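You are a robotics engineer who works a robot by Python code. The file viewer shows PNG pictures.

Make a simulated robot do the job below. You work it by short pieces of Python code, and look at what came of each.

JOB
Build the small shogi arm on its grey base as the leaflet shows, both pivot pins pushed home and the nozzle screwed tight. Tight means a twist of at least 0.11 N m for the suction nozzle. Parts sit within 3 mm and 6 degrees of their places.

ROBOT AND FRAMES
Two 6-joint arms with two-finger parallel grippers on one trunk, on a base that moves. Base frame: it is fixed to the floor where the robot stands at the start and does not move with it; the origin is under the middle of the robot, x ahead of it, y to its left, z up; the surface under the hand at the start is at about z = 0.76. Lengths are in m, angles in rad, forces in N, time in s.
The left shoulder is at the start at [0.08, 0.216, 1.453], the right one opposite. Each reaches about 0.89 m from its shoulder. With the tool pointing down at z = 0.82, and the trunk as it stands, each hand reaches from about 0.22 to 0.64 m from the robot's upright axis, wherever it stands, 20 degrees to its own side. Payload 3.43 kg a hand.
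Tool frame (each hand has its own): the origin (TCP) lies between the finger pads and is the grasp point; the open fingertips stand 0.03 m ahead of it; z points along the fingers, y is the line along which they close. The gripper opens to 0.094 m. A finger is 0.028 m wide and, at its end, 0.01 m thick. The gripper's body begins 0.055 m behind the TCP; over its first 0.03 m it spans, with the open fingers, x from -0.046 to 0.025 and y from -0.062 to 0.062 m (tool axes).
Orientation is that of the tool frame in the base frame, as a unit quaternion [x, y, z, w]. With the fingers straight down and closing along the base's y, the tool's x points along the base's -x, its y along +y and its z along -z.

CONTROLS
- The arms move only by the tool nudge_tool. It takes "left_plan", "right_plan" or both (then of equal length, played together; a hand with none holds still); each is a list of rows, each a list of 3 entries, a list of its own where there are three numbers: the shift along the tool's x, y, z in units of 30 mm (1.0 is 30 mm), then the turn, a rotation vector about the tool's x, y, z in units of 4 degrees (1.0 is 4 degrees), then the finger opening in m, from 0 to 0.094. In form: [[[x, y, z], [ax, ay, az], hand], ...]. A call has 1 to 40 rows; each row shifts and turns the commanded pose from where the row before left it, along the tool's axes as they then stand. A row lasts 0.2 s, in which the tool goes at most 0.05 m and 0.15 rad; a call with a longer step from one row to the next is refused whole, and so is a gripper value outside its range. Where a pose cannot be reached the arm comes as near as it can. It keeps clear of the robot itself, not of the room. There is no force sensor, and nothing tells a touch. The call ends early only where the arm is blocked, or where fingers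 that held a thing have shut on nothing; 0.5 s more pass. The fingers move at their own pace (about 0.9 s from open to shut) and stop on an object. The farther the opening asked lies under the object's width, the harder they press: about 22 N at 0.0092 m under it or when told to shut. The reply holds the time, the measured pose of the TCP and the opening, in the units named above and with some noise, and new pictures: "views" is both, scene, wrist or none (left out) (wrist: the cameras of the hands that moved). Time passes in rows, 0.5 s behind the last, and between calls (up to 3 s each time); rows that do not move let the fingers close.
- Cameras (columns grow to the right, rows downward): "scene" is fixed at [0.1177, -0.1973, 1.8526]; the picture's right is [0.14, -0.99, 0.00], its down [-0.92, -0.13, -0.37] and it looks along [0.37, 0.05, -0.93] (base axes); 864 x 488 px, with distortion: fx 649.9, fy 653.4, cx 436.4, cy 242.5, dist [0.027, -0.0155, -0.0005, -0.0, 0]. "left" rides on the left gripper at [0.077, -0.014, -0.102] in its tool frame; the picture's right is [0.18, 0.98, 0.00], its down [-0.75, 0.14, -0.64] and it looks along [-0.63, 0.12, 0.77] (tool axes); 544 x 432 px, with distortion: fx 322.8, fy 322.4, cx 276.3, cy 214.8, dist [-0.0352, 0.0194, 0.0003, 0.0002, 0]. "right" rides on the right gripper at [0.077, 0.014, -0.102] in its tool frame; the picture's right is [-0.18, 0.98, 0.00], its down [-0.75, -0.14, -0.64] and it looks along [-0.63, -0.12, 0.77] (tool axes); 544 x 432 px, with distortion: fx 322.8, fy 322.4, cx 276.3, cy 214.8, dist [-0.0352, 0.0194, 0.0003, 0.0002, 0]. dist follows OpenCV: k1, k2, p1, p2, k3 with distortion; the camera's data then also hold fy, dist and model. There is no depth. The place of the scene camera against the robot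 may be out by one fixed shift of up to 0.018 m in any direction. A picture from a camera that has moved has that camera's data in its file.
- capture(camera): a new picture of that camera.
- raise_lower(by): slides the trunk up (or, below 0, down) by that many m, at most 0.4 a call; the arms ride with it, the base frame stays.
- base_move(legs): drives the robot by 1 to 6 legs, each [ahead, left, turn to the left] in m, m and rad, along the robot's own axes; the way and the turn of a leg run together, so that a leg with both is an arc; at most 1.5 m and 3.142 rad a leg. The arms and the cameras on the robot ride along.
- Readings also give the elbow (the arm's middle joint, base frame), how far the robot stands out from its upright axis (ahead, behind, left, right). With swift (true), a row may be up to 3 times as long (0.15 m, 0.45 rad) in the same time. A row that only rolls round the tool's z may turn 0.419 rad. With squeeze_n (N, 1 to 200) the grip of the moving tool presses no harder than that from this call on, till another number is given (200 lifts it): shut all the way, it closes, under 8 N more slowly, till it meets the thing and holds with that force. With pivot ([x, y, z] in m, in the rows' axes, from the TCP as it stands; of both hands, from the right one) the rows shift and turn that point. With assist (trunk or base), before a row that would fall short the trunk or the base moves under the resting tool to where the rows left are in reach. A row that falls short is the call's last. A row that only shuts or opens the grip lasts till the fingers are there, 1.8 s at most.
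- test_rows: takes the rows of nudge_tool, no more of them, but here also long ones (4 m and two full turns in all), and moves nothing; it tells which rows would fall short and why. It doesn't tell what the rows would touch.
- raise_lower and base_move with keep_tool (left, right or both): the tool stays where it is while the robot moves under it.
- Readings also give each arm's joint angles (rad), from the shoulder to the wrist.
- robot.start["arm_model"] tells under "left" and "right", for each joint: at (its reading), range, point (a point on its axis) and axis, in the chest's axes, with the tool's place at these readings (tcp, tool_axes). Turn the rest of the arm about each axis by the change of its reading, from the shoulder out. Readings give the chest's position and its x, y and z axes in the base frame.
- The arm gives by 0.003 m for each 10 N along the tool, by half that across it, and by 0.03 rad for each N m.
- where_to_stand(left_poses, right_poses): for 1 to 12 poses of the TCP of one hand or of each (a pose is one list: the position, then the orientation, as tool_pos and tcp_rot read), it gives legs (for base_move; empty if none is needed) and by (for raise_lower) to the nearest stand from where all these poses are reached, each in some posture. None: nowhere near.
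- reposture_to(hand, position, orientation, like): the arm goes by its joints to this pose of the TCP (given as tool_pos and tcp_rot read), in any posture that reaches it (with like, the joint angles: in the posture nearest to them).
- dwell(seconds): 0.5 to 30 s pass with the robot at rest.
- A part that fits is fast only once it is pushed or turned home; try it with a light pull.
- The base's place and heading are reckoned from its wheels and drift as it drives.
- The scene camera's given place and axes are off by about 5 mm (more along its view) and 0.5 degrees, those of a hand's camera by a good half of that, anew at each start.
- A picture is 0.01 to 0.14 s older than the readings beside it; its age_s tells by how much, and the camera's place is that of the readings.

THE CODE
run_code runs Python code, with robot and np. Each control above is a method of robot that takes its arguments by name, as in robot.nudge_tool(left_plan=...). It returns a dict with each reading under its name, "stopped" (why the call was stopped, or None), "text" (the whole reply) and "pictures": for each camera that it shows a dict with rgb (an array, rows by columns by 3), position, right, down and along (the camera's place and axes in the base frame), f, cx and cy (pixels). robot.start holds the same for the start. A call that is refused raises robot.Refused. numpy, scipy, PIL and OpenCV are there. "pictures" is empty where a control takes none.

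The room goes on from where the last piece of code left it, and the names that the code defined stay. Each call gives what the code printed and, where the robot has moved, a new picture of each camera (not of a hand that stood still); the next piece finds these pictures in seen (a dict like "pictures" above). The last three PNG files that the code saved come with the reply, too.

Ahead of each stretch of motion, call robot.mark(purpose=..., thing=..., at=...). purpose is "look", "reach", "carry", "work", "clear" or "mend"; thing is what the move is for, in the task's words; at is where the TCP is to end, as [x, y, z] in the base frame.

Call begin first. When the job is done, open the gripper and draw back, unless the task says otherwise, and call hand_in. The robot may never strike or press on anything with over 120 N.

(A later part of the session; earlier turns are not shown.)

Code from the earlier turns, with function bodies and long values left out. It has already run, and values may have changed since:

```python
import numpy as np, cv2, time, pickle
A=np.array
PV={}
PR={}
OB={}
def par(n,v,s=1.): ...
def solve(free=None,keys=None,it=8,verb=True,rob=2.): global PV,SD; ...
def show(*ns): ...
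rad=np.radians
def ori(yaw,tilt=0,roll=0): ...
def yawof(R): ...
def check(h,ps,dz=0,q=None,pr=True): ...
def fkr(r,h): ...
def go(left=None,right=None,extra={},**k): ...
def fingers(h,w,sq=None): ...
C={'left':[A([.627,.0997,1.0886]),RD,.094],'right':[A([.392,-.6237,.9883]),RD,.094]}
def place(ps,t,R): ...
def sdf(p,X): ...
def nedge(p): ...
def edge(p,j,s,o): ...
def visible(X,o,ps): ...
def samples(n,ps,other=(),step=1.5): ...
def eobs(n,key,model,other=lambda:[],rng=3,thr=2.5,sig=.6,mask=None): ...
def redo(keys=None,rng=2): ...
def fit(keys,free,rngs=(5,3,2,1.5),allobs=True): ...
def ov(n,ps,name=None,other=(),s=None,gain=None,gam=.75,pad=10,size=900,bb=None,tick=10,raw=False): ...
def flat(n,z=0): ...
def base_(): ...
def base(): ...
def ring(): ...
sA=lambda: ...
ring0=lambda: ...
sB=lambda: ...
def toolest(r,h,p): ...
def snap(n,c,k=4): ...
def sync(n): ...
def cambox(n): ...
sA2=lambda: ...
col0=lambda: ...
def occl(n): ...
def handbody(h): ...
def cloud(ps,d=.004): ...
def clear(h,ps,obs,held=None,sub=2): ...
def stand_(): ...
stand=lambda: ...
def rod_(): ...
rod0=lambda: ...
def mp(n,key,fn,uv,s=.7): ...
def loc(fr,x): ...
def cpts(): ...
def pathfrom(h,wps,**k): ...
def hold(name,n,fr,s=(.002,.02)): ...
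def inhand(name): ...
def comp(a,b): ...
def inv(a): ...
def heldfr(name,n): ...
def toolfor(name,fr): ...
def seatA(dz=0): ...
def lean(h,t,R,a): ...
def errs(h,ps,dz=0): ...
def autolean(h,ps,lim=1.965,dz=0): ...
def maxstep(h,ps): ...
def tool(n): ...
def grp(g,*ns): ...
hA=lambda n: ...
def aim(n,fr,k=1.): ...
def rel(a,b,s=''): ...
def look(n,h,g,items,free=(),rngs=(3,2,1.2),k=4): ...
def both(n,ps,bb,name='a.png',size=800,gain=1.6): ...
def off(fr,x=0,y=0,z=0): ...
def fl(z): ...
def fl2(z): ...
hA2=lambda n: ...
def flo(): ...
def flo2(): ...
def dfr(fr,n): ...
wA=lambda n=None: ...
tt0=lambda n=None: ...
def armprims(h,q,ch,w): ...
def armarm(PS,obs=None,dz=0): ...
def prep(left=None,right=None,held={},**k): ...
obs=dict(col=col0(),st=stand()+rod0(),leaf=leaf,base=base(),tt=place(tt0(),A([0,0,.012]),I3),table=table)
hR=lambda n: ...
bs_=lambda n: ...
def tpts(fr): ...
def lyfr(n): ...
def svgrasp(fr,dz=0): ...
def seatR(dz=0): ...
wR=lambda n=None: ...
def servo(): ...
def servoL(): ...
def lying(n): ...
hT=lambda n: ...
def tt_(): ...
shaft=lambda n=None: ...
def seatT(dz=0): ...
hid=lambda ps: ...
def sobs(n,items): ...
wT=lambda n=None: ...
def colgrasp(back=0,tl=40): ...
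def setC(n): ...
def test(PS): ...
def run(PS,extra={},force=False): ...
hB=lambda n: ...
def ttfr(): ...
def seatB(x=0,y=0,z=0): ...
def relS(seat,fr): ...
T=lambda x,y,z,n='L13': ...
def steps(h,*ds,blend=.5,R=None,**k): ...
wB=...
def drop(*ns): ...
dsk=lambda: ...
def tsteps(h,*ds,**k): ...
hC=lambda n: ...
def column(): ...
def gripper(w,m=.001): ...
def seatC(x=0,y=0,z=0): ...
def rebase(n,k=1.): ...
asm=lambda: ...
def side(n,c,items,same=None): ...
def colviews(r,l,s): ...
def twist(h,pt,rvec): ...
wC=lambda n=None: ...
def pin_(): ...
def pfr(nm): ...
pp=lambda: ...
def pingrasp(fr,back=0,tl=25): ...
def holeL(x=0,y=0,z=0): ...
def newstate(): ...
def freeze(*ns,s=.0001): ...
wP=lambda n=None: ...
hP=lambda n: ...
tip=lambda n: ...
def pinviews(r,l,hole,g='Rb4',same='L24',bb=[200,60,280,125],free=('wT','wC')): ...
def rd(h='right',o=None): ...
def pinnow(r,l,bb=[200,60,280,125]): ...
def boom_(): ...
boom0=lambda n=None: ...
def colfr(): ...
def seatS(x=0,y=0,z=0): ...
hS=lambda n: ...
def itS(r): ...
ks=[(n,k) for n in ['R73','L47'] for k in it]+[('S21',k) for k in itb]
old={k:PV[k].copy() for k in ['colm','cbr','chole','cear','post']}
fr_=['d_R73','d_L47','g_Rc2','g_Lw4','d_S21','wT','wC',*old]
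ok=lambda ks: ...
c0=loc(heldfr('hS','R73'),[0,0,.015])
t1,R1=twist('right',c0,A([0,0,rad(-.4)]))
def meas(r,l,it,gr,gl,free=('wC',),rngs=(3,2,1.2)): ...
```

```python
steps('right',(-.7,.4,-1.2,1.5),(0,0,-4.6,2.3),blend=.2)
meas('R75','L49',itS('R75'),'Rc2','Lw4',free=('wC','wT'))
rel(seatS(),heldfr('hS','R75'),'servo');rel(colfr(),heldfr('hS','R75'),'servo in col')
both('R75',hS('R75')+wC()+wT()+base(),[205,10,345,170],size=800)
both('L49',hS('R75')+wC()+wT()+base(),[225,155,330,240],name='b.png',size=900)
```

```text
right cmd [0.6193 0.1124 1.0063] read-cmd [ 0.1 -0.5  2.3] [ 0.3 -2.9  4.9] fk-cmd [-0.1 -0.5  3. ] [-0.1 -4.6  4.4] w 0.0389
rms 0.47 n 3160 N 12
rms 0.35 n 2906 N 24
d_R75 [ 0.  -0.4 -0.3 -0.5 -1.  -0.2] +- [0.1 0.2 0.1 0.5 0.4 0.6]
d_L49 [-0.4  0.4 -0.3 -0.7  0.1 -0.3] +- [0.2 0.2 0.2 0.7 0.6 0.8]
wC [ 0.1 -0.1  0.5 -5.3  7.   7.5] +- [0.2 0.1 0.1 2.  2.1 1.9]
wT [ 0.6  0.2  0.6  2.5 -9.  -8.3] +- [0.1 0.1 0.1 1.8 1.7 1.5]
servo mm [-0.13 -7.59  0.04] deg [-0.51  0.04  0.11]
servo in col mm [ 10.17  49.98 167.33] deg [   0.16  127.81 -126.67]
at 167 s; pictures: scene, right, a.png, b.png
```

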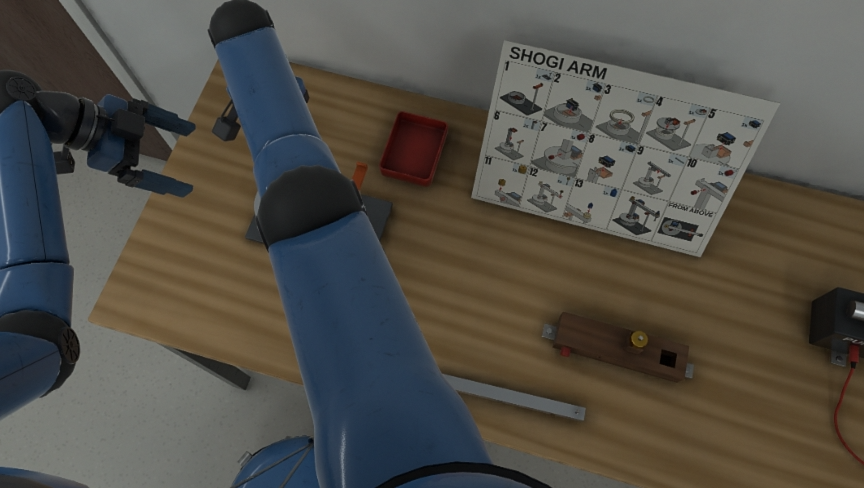

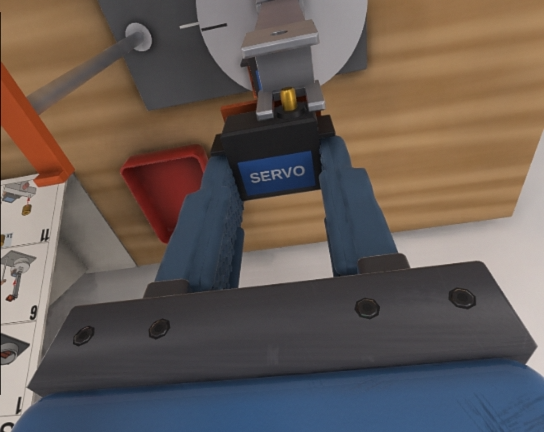

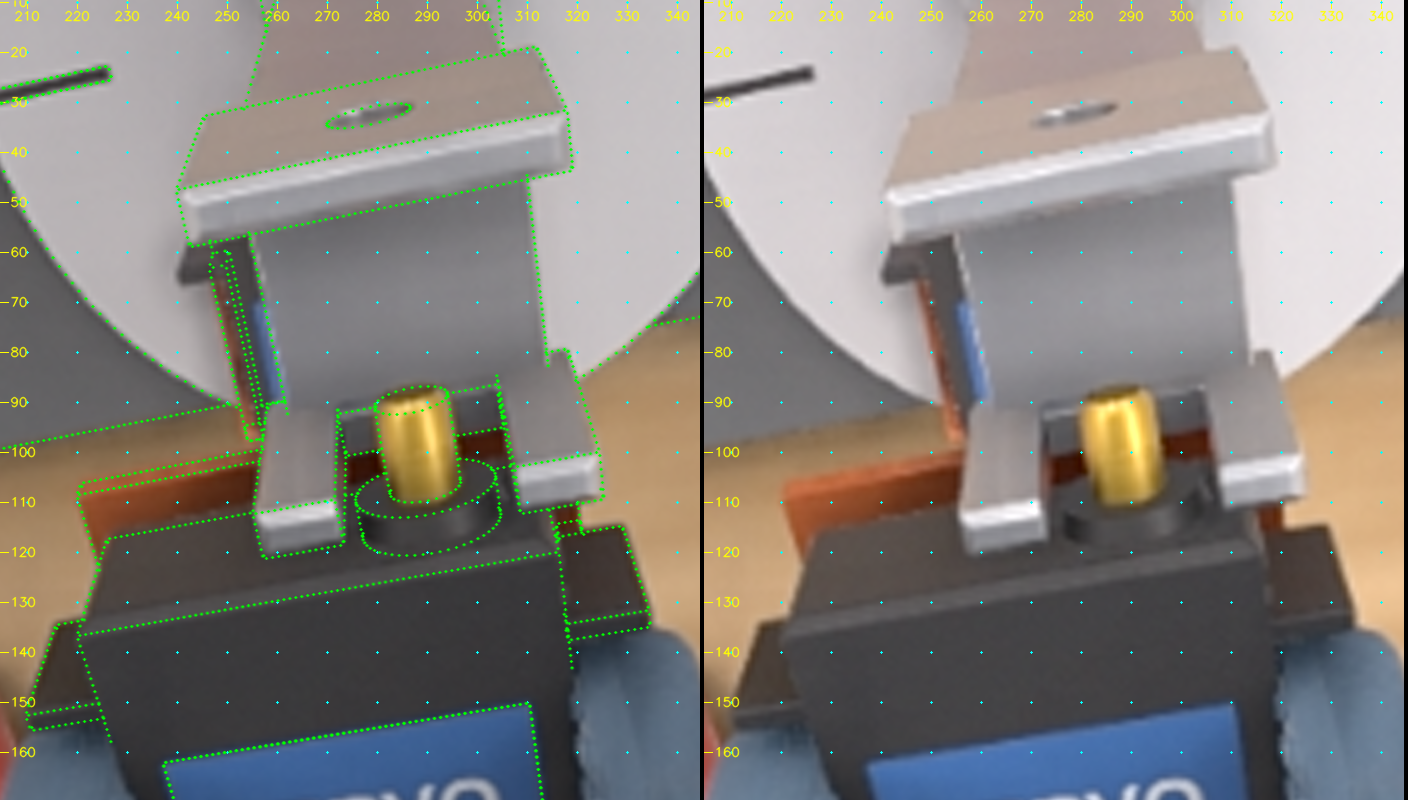

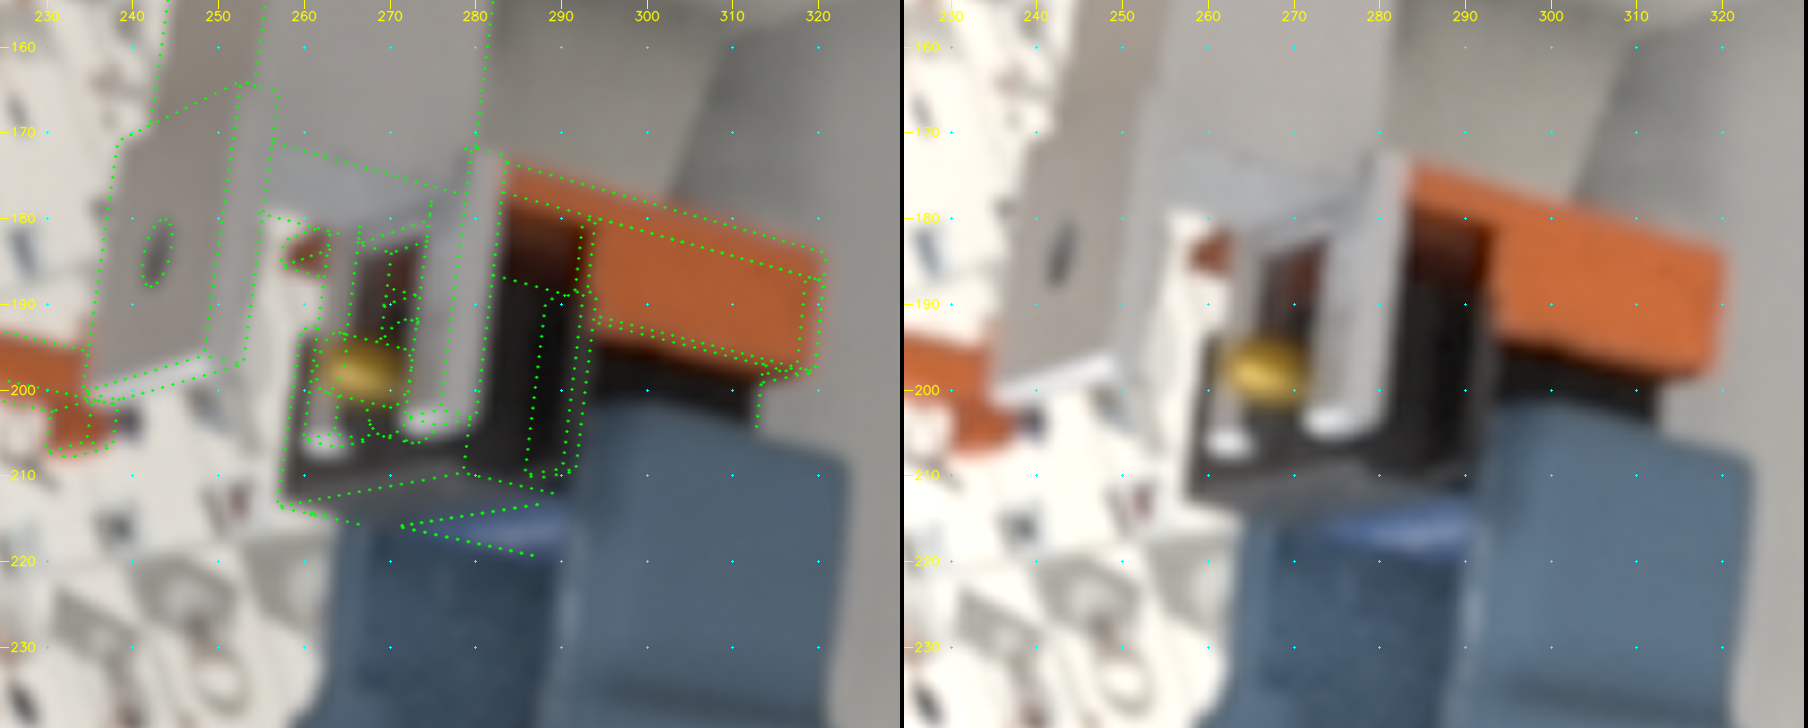

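```python
steps('right',(0,.1,-7.5,2.5),blend=.2)
meas('R76','L50',itS('R76'),'Rc2','Lw4',free=('wC','wT'))
rel(seatS(),heldfr('hS','R76'),'servo');rel(colfr(),heldfr('hS','R76'),'servo in col')
both('R76',hS('R76')+wC()+wT()+base(),[205,10,345,170],size=800)
both('L50',hS('R76')+wC()+wT()+base(),[225,155,330,240],name='b.png',size=900)
```

```text
right cmd [0.6194 0.1123 0.9988] read-cmd [-0.9  0.2  3.5] [ 0.3 -2.9  4.9] fk-cmd [-0.9  1.9  4.1] [-0.6 -3.9  4.7] w 0.0389
rms 0.46 n 3216 N 12
rms 0.36 n 3003 N 24
d_R76 [ 0.  -0.8 -0.6 -1.4  0.1  0. ] +- [0.1 0.2 0.1 0.6 0.4 0.6]
d_L50 [-0.1  0.2  0.2 -0.1 -0.3 -0.2] +- [0.2 0.2 0.2 0.7 0.6 0.7]
wC [ 0.   0.   0.6 -2.9  7.   9.5] +- [0.2 0.1 0.1 1.9 2.  1.8]
wT [ 0.5  0.1  0.8  4.4 -8.6 -6.9] +- [0.1 0.1 0.1 1.7 1.6 1.4]
servo mm [ 0.29 -0.59 -0.07] deg [-0.23  0.24  0.19]
servo in col mm [  9.75  50.09 160.32] deg [  -0.47 -127.51  127.  ]
at 168 s; pictures: scene, right, a.png, b.png
```

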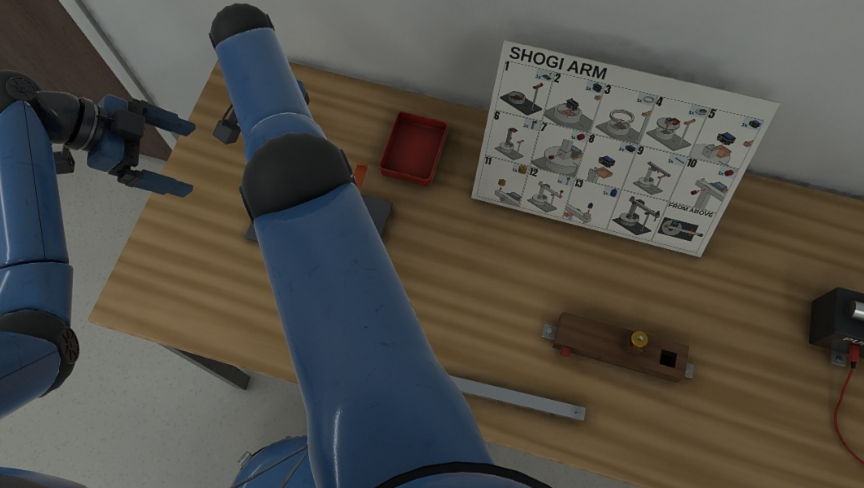

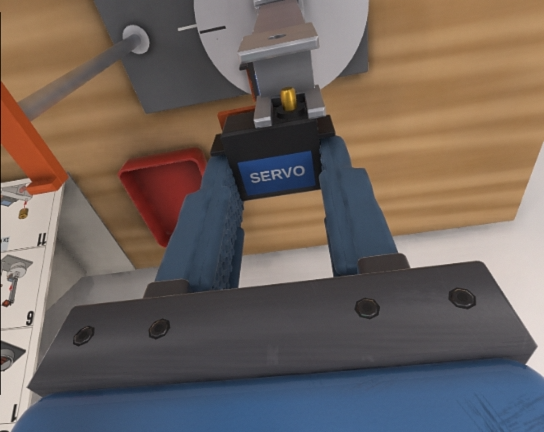

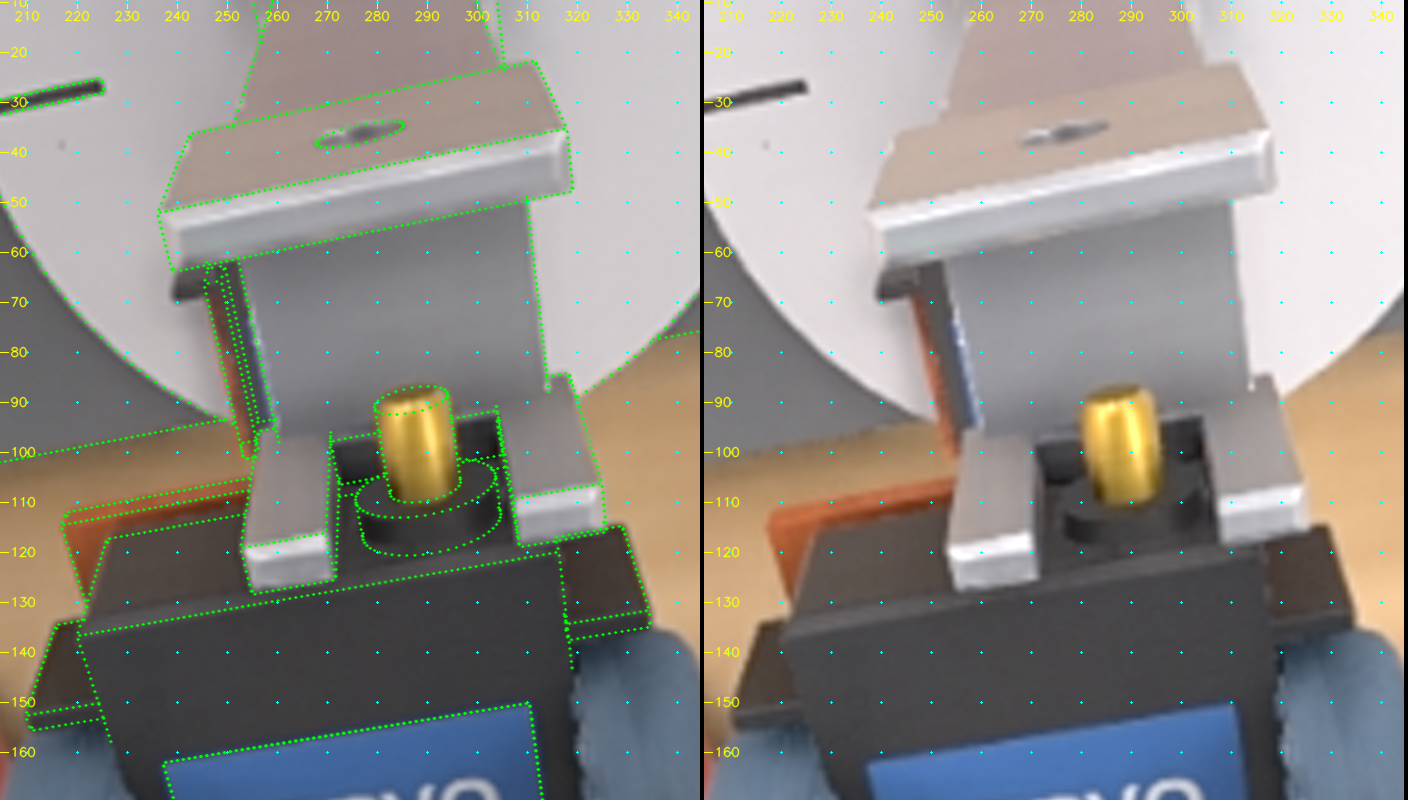

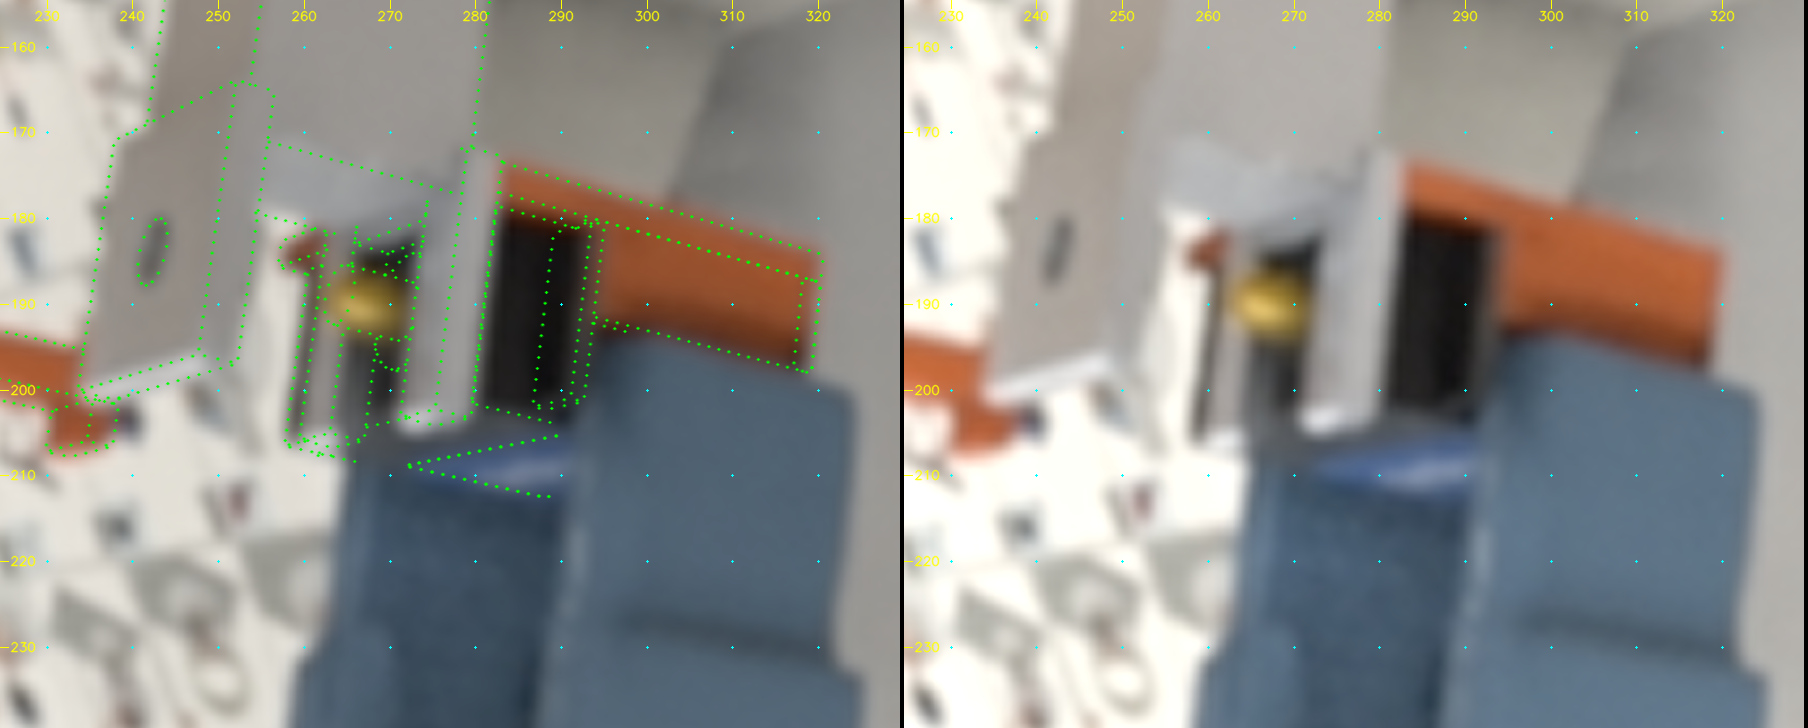

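```python
t,R,w=C['right']
robot.mark(purpose='clear',thing='third servo',at=list(t+[0,0,.025]))
PS={'right':[(t,R,.052)]+[(t+A([0,0,z]),R,.052) for z in (.006,.016,.025)]}
run(PS)
par('wS',np.zeros(6),[.001,.002,.001,.02,.02,.02]);wS=lambda n=None:place(servoL(),*dfr(seatS(),'wS'))
itA={'wT':wT,'wC':wC,'base':base,'wS':wS,'wP':wP,'wB':wB}
meas('R77','L51',itA,'Rc2','Lw4',free=('wC','wT','wS'))
rel(colfr(),dfr(seatS(),'wS'),'servo in col')
both('R77',wS()+wC()+wT()+base(),[205,10,345,190],size=800)
both('L51',wS()+wC()+wT()+base(),[225,155,330,240],name='b.png',size=900)
```

```text
right cmd [0.6194 0.1123 1.0238] read-cmd [-0.6  2.2  2.5] [-1.7 -2.8  4.9] fk-cmd [-1.   1.8  2.5] [-1.1 -3.   4.3] w 0.0522
rms 0.51 n 2938 N 12
rms 0.38 n 2572 N 30
d_R77 [ 0.9 -0.3 -0.1 -1.   0.8 -2.6] +- [0.1 0.2 0.1 0.6 0.4 0.6]
d_L51 [-1.8 -0.5  0.2  0.5 -6.9  2.7] +- [0.2 0.2 0.2 0.8 0.7 0.8]
wC [  0.2  -0.    0.3 -17.9   3.3   2.6] +- [0.3 0.2 0.1 2.1 2.5 2. ]
wT [ 0.4 -0.1  1.1 12.1 -6.9 -3.8] +- [0.1 0.1 0.2 1.8 1.7 1.6]
wS [ 0.4 -0.6  0.1 -4.7 -3.4  8.2] +- [0.1 0.2 0.1 5.  3.1 6.4]
servo in col mm [  9.66  49.88 160.38] deg [   0.31  127.24 -126.65]
at 170 s; pictures: scene, right, a.png, b.png
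```

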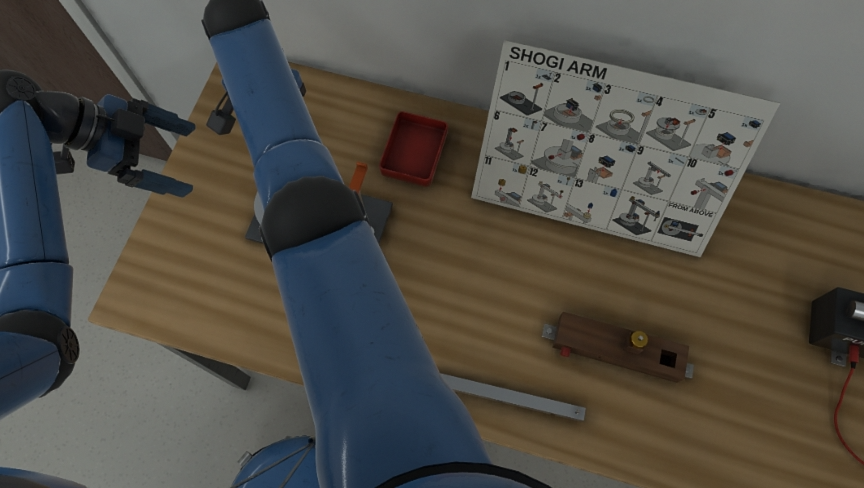

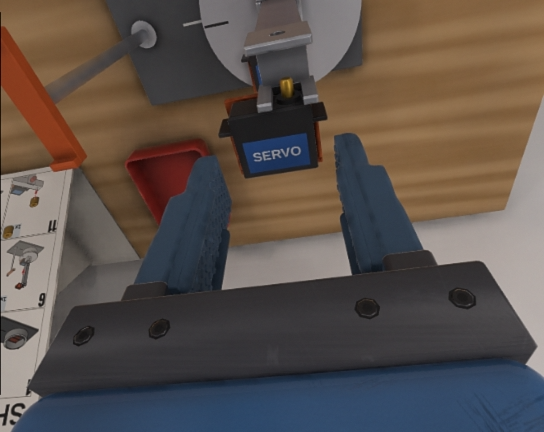

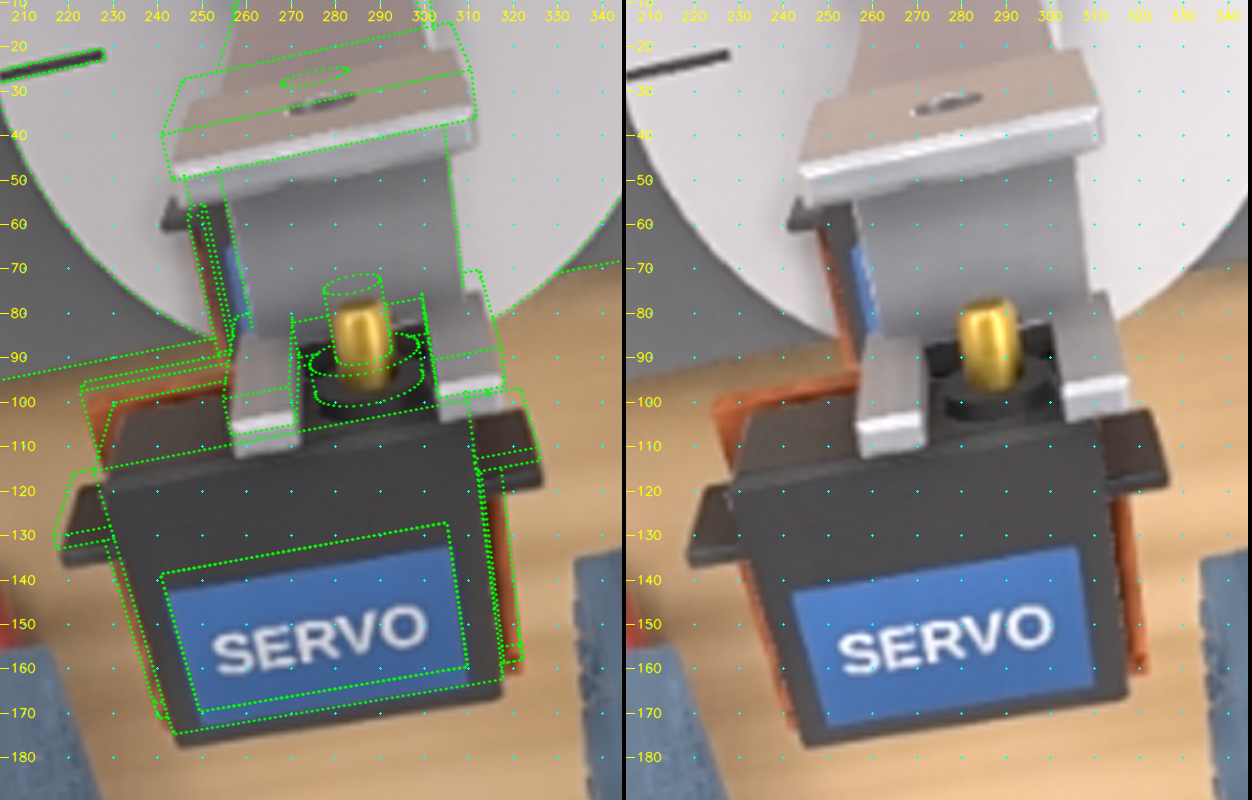

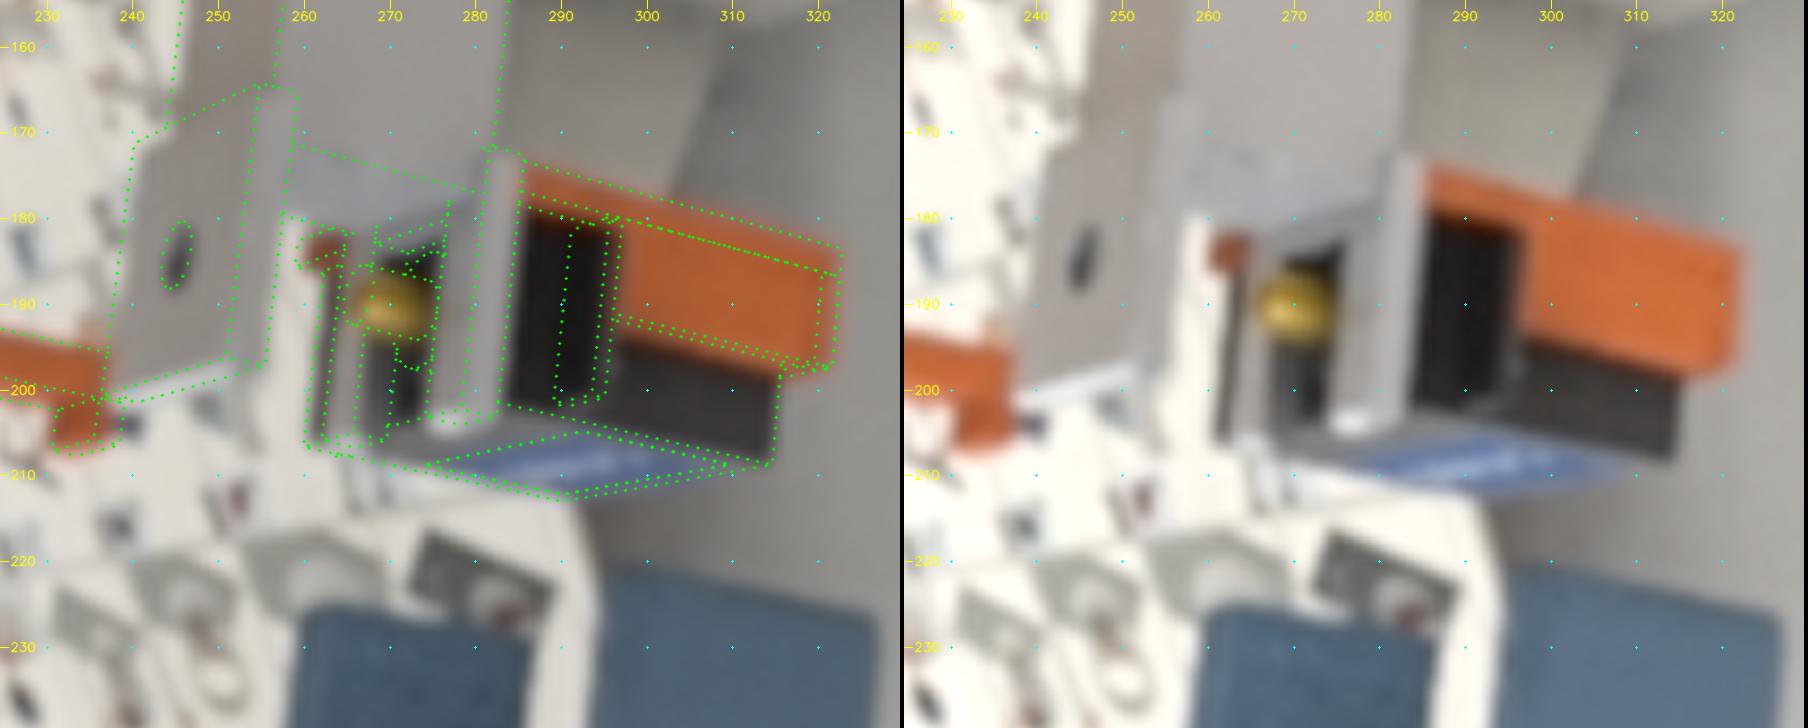

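```python
PV['wT'][:]=A([.5,.1,.7,4,-8.5,-7.5])*1e-3;PV['wC'][:]=A([0,0,.5,-21,3,8])*1e-3;PV['d_R77'][:]=0;PV['d_L51'][:]=0;PV['wS'][:]=[0,-.0005,0,0,0,0]
for n in ['R77','L51']: sobs(n,itA)
ks=[(n,k) for n in ['R77','L51'] for k in itA]
fit(ks,['d_R77','d_L51','wC'],(3,2),False);fit(ks,['d_R77','d_L51','wC','wT','wS'],(2,1.2),False);show('d_R77','d_L51','wC','wT','wS')
rel(colfr(),dfr(seatS(),'wS'),'servo in col')
bf=flat('base');rel(bf,off(colfr(),z=150.5),'fork floor in base')
both('R77',wS()+wC()+wT()+base(),[205,10,345,190],size=800)
drop('R73','R74','R75','R76','L47','L48','L49','L50','R70','L46')
def seatM(x=0,y=0,z=0): return off(colfr(),x,y,z+PV['colm'][1]*1e3)
for xg in (50,83):
  for sgn in (0,1):
    G=(A([xg*1e-3,0,.036]),ori(90 if sgn==0 else -90))
    a=comp(flat('bo'),G);b=comp(seatM(),G)
    print(xg,sgn,a[0],yawof(a[1]),b[0],yawof(b[1]))
    check('right',[(*a,.04)]);check('right',[(*b,.04)]);check('right',[(b[0]+[0,0,.04],b[1],.04)])
```

```text
rms 0.38 n 3014 N 18
rms 0.33 n 2888 N 30
d_R77 [ 0.3 -0.5 -0.3 -0.2 -1.5 -0.2] +- [0.1 0.2 0.1 0.5 0.4 0.6]
d_L51 [-0.   0.2  0.5  0.2 -0.4 -0.1] +- [0.2 0.2 0.2 0.7 0.6 0.8]
wC [ -0.1  -0.3   0.7 -21.2   7.8   9. ] +- [0.2 0.2 0.1 2.  2.2 1.8]
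wT [ 0.5  0.2  0.8  3.2 -8.2 -8.7] +- [0.1 0.1 0.1 1.8 1.7 1.5]
wS [ 0.2 -0.6  0.1  6.8  9.4 14.6] +- [0.1 0.2 0.1 3.3 2.6 5. ]
servo in col mm [  9.86  49.92 160.36] deg [   1.53  126.69 -127.56]
fork floor in base mm [ -0.24   2.6  200.23] deg [-1.03 -0.02  0.01]
50 0 [ 0.3077 -0.311   0.795 ] 174.9408594872382 [0.5754 0.0775 0.9954] -7.92581154415877
right 1 rows err 0.0000 margin [1.47 0.91 0.99 2.86 0.68 0.17] end [ 0.4  -0.24  1.57  0.   -1.33  2.83] elbow [ 0.03 -0.19  1.11] minz 1.11 maxdq 0.00
right 1 rows err 0.0000 margin [1.34 1.48 0.91 2.85 0.36 2.33] end [-0.53  0.69  0.95  0.01 -1.65  0.67] elbow [ 0.3  -0.08  1.22] minz 1.22 maxdq 0.00
right 1 rows err 0.0000 margin [1.34 1.47 1.04 2.85 0.23 2.33] end [-0.53  0.69  1.07  0.01 -1.77  0.67] elbow [ 0.3  -0.08  1.22] minz 1.22 maxdq 0.00
50 1 [ 0.3077 -0.311   0.795 ] -5.059140512761771 [0.5754 0.0775 0.9954] 172.07418845584127
right 1 rows err 0.0000 margin [1.47 0.91 0.99 2.86 0.68 2.69] end [ 0.4  -0.24  1.57  0.   -1.33 -0.31] elbow [ 0.03 -0.19  1.11] minz 1.11 maxdq 0.00
right 1 rows err 0.1614 margin [1.34 1.48 0.91 2.85 0.36 0.  ] end [-0.53  0.69  0.95  0.01 -1.65  3.  ] elbow [ 0.3  -0.08  1.22] minz 1.22 maxdq 0.00
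right 1 rows err 0.1617 margin [1.34 1.47 1.04 2.85 0.23 0.  ] end [-0.53  0.69  1.07  0.01 -1.77  3.  ] elbow [ 0.3  -0.08  1.22] minz 1.22 maxdq 0.00
83 0 [ 0.3106 -0.2781  0.795 ] 174.9408594872382 [0.5708 0.0448 0.9954] -7.92581154415877
right 1 rows err 0.0000 margin [1.6  0.89 0.98 2.86 0.68 0.04] end [ 0.27 -0.27  1.59  0.   -1.32  2.96] elbow [ 0.02 -0.2   1.11] minz 1.11 maxdq 0.00
right 1 rows err 0.0000 margin [1.39 1.55 1.05 2.85 0.3  2.38] end [-0.48  0.61  1.08  0.01 -1.71  0.62] elbow [ 0.29 -0.1   1.2 ] minz 1.20 maxdq 0.00
right 1 rows err 0.0000 margin [1.39 1.54 1.16 2.85 0.18 2.38] end [-0.48  0.62  1.19  0.01 -1.83  0.62] elbow [ 0.29 -0.1   1.2 ] minz 1.20 maxdq 0.00
83 1 [ 0.3106 -0.2781  0.795 ] -5.059140512761771 [0.5708 0.0448 0.9954] 172.07418845584127
right 1 rows err 0.0000 margin [1.6  0.89 0.98 2.86 0.68 2.82] end [ 0.27 -0.27  1.59  0.   -1.32 -0.18] elbow [ 0.02 -0.2   1.11] minz 1.11 maxdq 0.00
right 1 rows err 0.1522 margin [1.39 1.55 1.05 2.85 0.3  0.  ] end [-0.48  0.61  1.08  0.01 -1.71  3.  ] elbow [ 0.29 -0.1   1.2 ] minz 1.20 maxdq 0.00
right 1 rows err 0.1525 margin [1.39 1.54 1.16 2.85 0.18 0.  ] end [-0.48  0.62  1.19  0.01 -1.83  3.  ] elbow [ 0.29 -0.1   1.2 ] minz 1.20 maxdq 0.00
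at 170 s; pictures: a.png
```

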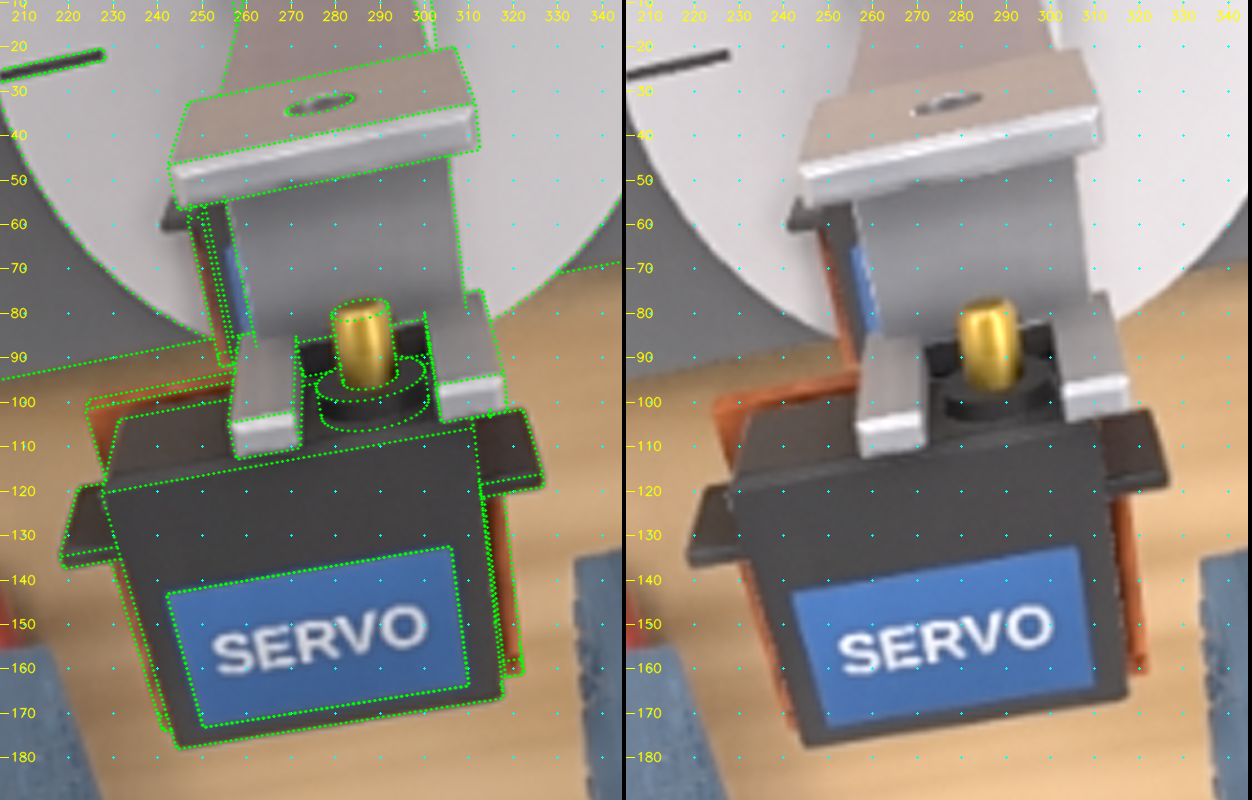

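```python
obs['col']=wC()+wS()[:5];obs['base']=base()+wT()+wB()[:5]+wP()
GM=(A([.057,0,.038]),ori(0));gM=comp(flat('bo'),GM);pM=comp(seatM(),GM)
print(gM[0],yawof(gM[1]),pM[0],yawof(pM[1]))
t=C['right'][0];pre=gM[0]+[0,0,.026]
W1=[(t+[-.01,-.01,.012],None,None,.015),(A([.50,-.06,1.025]),ori(25),.045,.045),(A([.35,-.275,.89]),gM[1],.04,.045),(pre+[.003,0,.018],None,None,.028),(pre,None,None,.012)]
PS=prep(right=W1);print(test(PS))
print(test({'right':PS['right']+[(gM[0]+[0,0,-.003],gM[1],.04),(gM[0]+[0.005,0,.03],gM[1],.04)]}))
```

```text
[ 0.3083 -0.304   0.797 ] 84.94085948723823 [0.5744 0.0706 0.9974] -97.9262276670505
lean [0, 0, 0, 0, 1, 1, 1, 1, 1, 0, 0, 0, 0, 0, 0, 0, 0, 0, 0, 0]
right 20 rows err 0.0000 margin [1.32 0.88 0.55 2.86 0.05 1.15] end [ 0.37 -0.27  1.69  0.   -1.41 -1.86] elbow [ 0.02 -0.19  1.11] minz 1.11 maxdq 0.24
  step 0.043 0.131
right clear {'fing-col': (15.7, 0), 'fing-base': (23.9, 6), 'fing-boom': (14.3, 19)}
arm-arm 0.082 @0 links-obs 0.152 @18
every row is in reach
every row is in reach
at 170 s; pictures: scene
```

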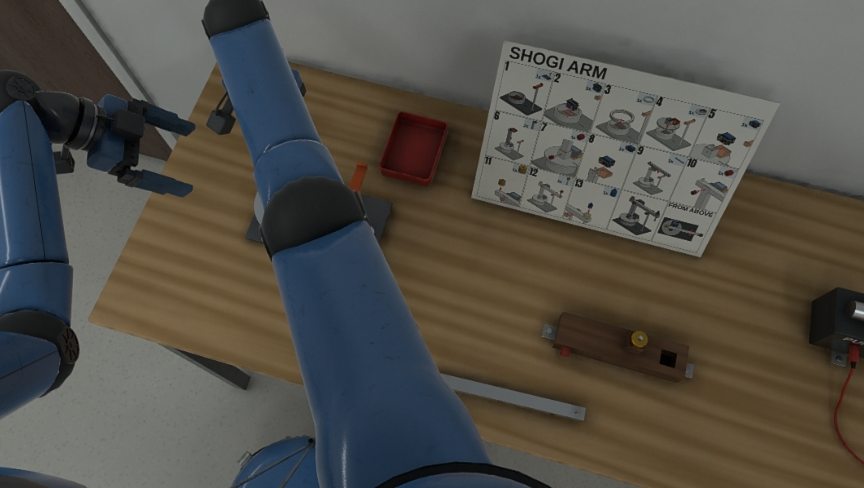

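```python
robot.mark(purpose='reach',thing='boom',at=list(gM[0]))
run(PS)
snap('S23','scene')
look('R78','right','Rm1',{'bo':boom0,'st':lambda n:stand(),'p1':lambda n:place(pin_(),*pfr('p1'))},free=('g_Rm1',),rngs=(8,5,3,2,1.2))
ov('R78',boom0()+stand()+place(pin_(),*pfr('p1'))+base(),'a.png',size=1500,bb=[0,0,544,340])
rel(gM,tool('R78'),'tool vs grasp')
```

```text
right cmd [ 0.3083 -0.304   0.823 ] read-cmd [ 0.7 -0.8  2. ] [-0.1 -2.8  2. ] fk-cmd [0.2 0.7 1.7] [ 0.8 -2.7  4.3] w 0.0403
rms 0.29 n 781 N 12
d_R78 [ 0.3 -0.2  0.2  0.3  2.   0.1] +- [0.5 0.5 0.5 1.4 1.4 1.3]
g_Rm1 [ 1.3 -0.7  0.8  1.2  8.   0.4] +- [0.5 0.5 0.5 2.1 1.7 1.4]
tool vs grasp mm [  1.03  -1.97 -28.32] deg [-0.45 -0.08 -0.21]
at 174 s; pictures: scene, right, a.png
```

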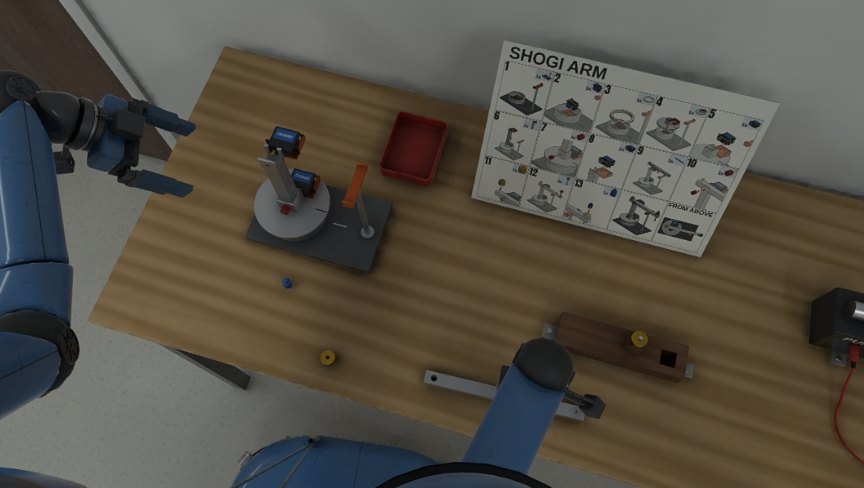

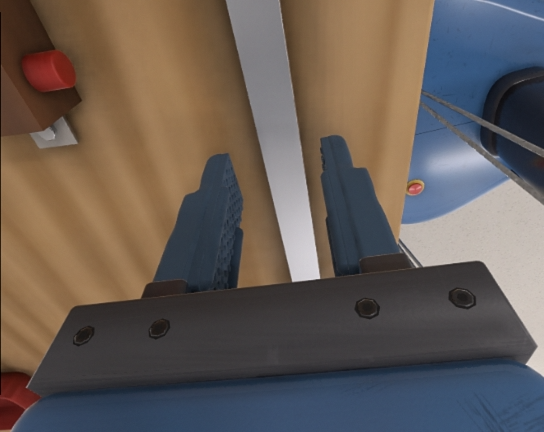

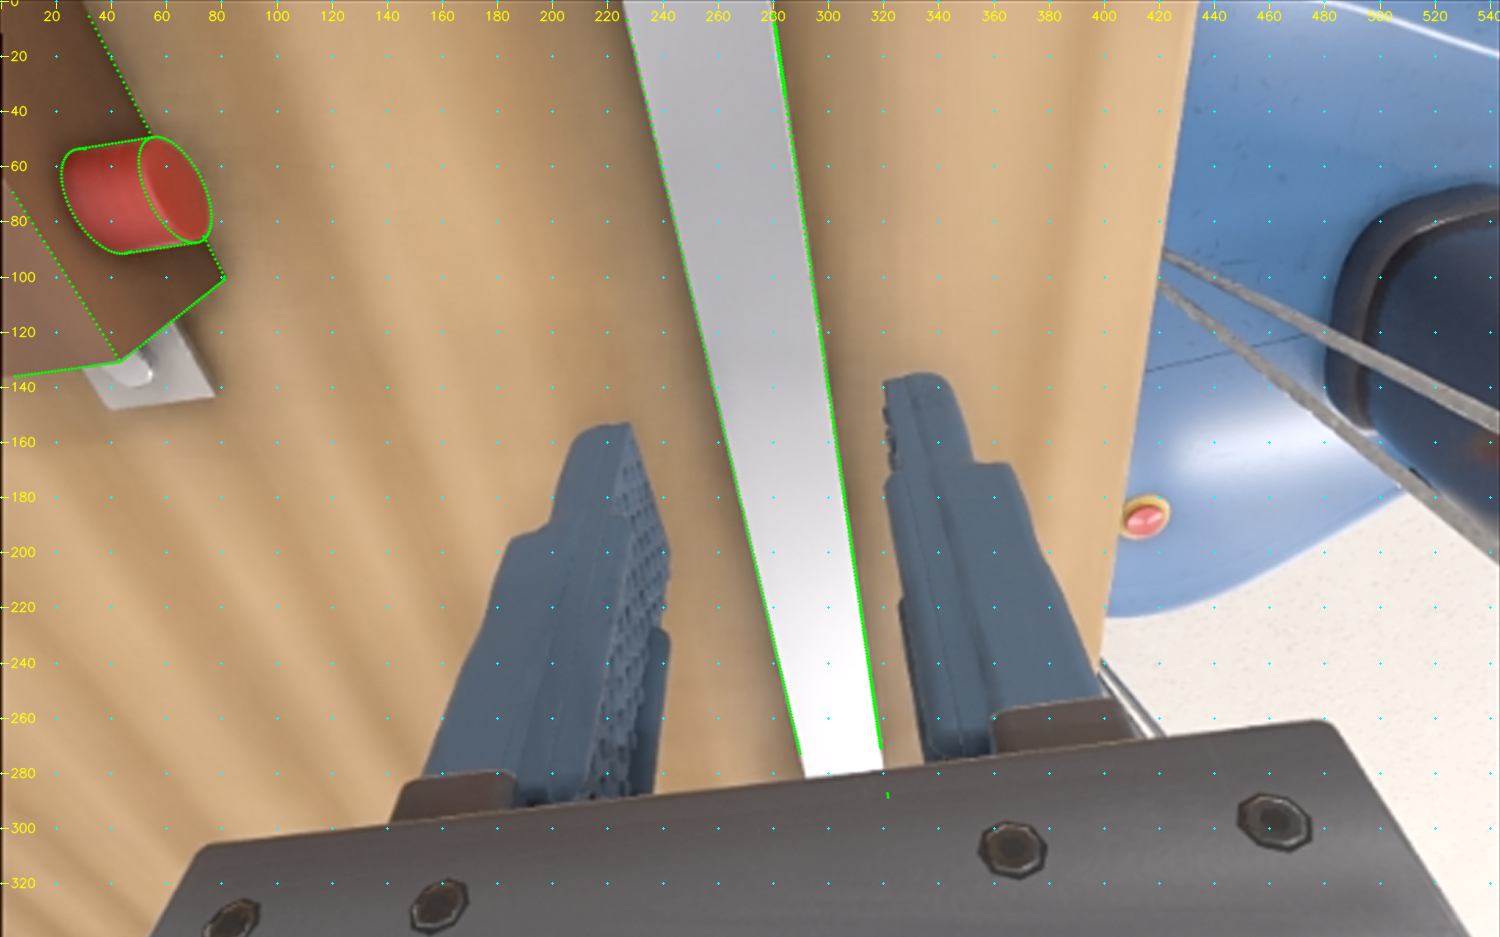

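```python
tg=aim('R78',gM);tg=(tg[0],aim('R78',gM,.5)[1])
go(right=[(tg[0]+[0,0,.009],tg[1],.034,.011),(tg[0],None,None,.005)])
fingers('right',0.)
look('R79','right','Rm1',{'st':lambda n:stand(),'p1':lambda n:place(pin_(),*pfr('p1'))},rngs=(4,2,1.2))
snap('S24','scene')
bo_old=PV['bo'].copy()
for n in ['S23','S24']:
    PV['bo'][:]=bo_old;sobs(n,{'bo':boom0,'st':stand});fit([(n,'bo'),(n,'st')],['bo','d_'+n],(1.5,1.),False);print(n,(PV['bo']-bo_old)*1e3)
PV['bo'][:]=bo_old
hold('hM','R79',flat('bo'),[.0003,.001,.0003,.002,.002,.01]);hM=lambda n:place(boom_(),*heldfr('hM',n))
eobs('R79','hM',lambda:hM('R79'));fit([('R79','hM')],['hM'],(4,2,1.2),False);show('hM');rel(inv(GM),inhand('hM'))
ov('R79',hM('R79')+stand()+place(pin_(),*pfr('p1')),'a.png',size=1500,bb=[0,0,544,340])
```

```text
right cmd [ 0.3065 -0.3028  0.7947] read-cmd [ 2.  -1.1  1. ] [0.9 1.  3.8] fk-cmd [2.9 0.1 2.7] [-0.7  0.   4.4] w 0.0343
right cmd [ 0.3065 -0.3028  0.7947] read-cmd [ 0.9 -0.7  1.7] [ 0.6 -4.7  5.2] fk-cmd [0.2 0.8 1.3] [ 2.7 -4.5  5.2] w 0.02
rms 0.4 n 122 N 6
d_R79 [ 0.7 -0.2  0.2 -0.4 -1.  -1.2] +- [0.3 0.1 0.4 1.4 1.4 1.4]
rms 0.23 n 332 N 9
S23 [-0.1331 -0.0761  0.327 ]
rms 0.24 n 364 N 9
S24 [ 0.7772 -0.1664  4.3093]
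rms 0.2 n 108 N 6
hM [ 0.  -0.5  0.   0.7  0.1  3.1] +- [0.3 0.1 0.2 1.9 2.  0.8]
 mm [-0.39 -0.21  0.12] deg [0.13 0.12 0.05]
at 176 s; pictures: scene, right, a.png
```

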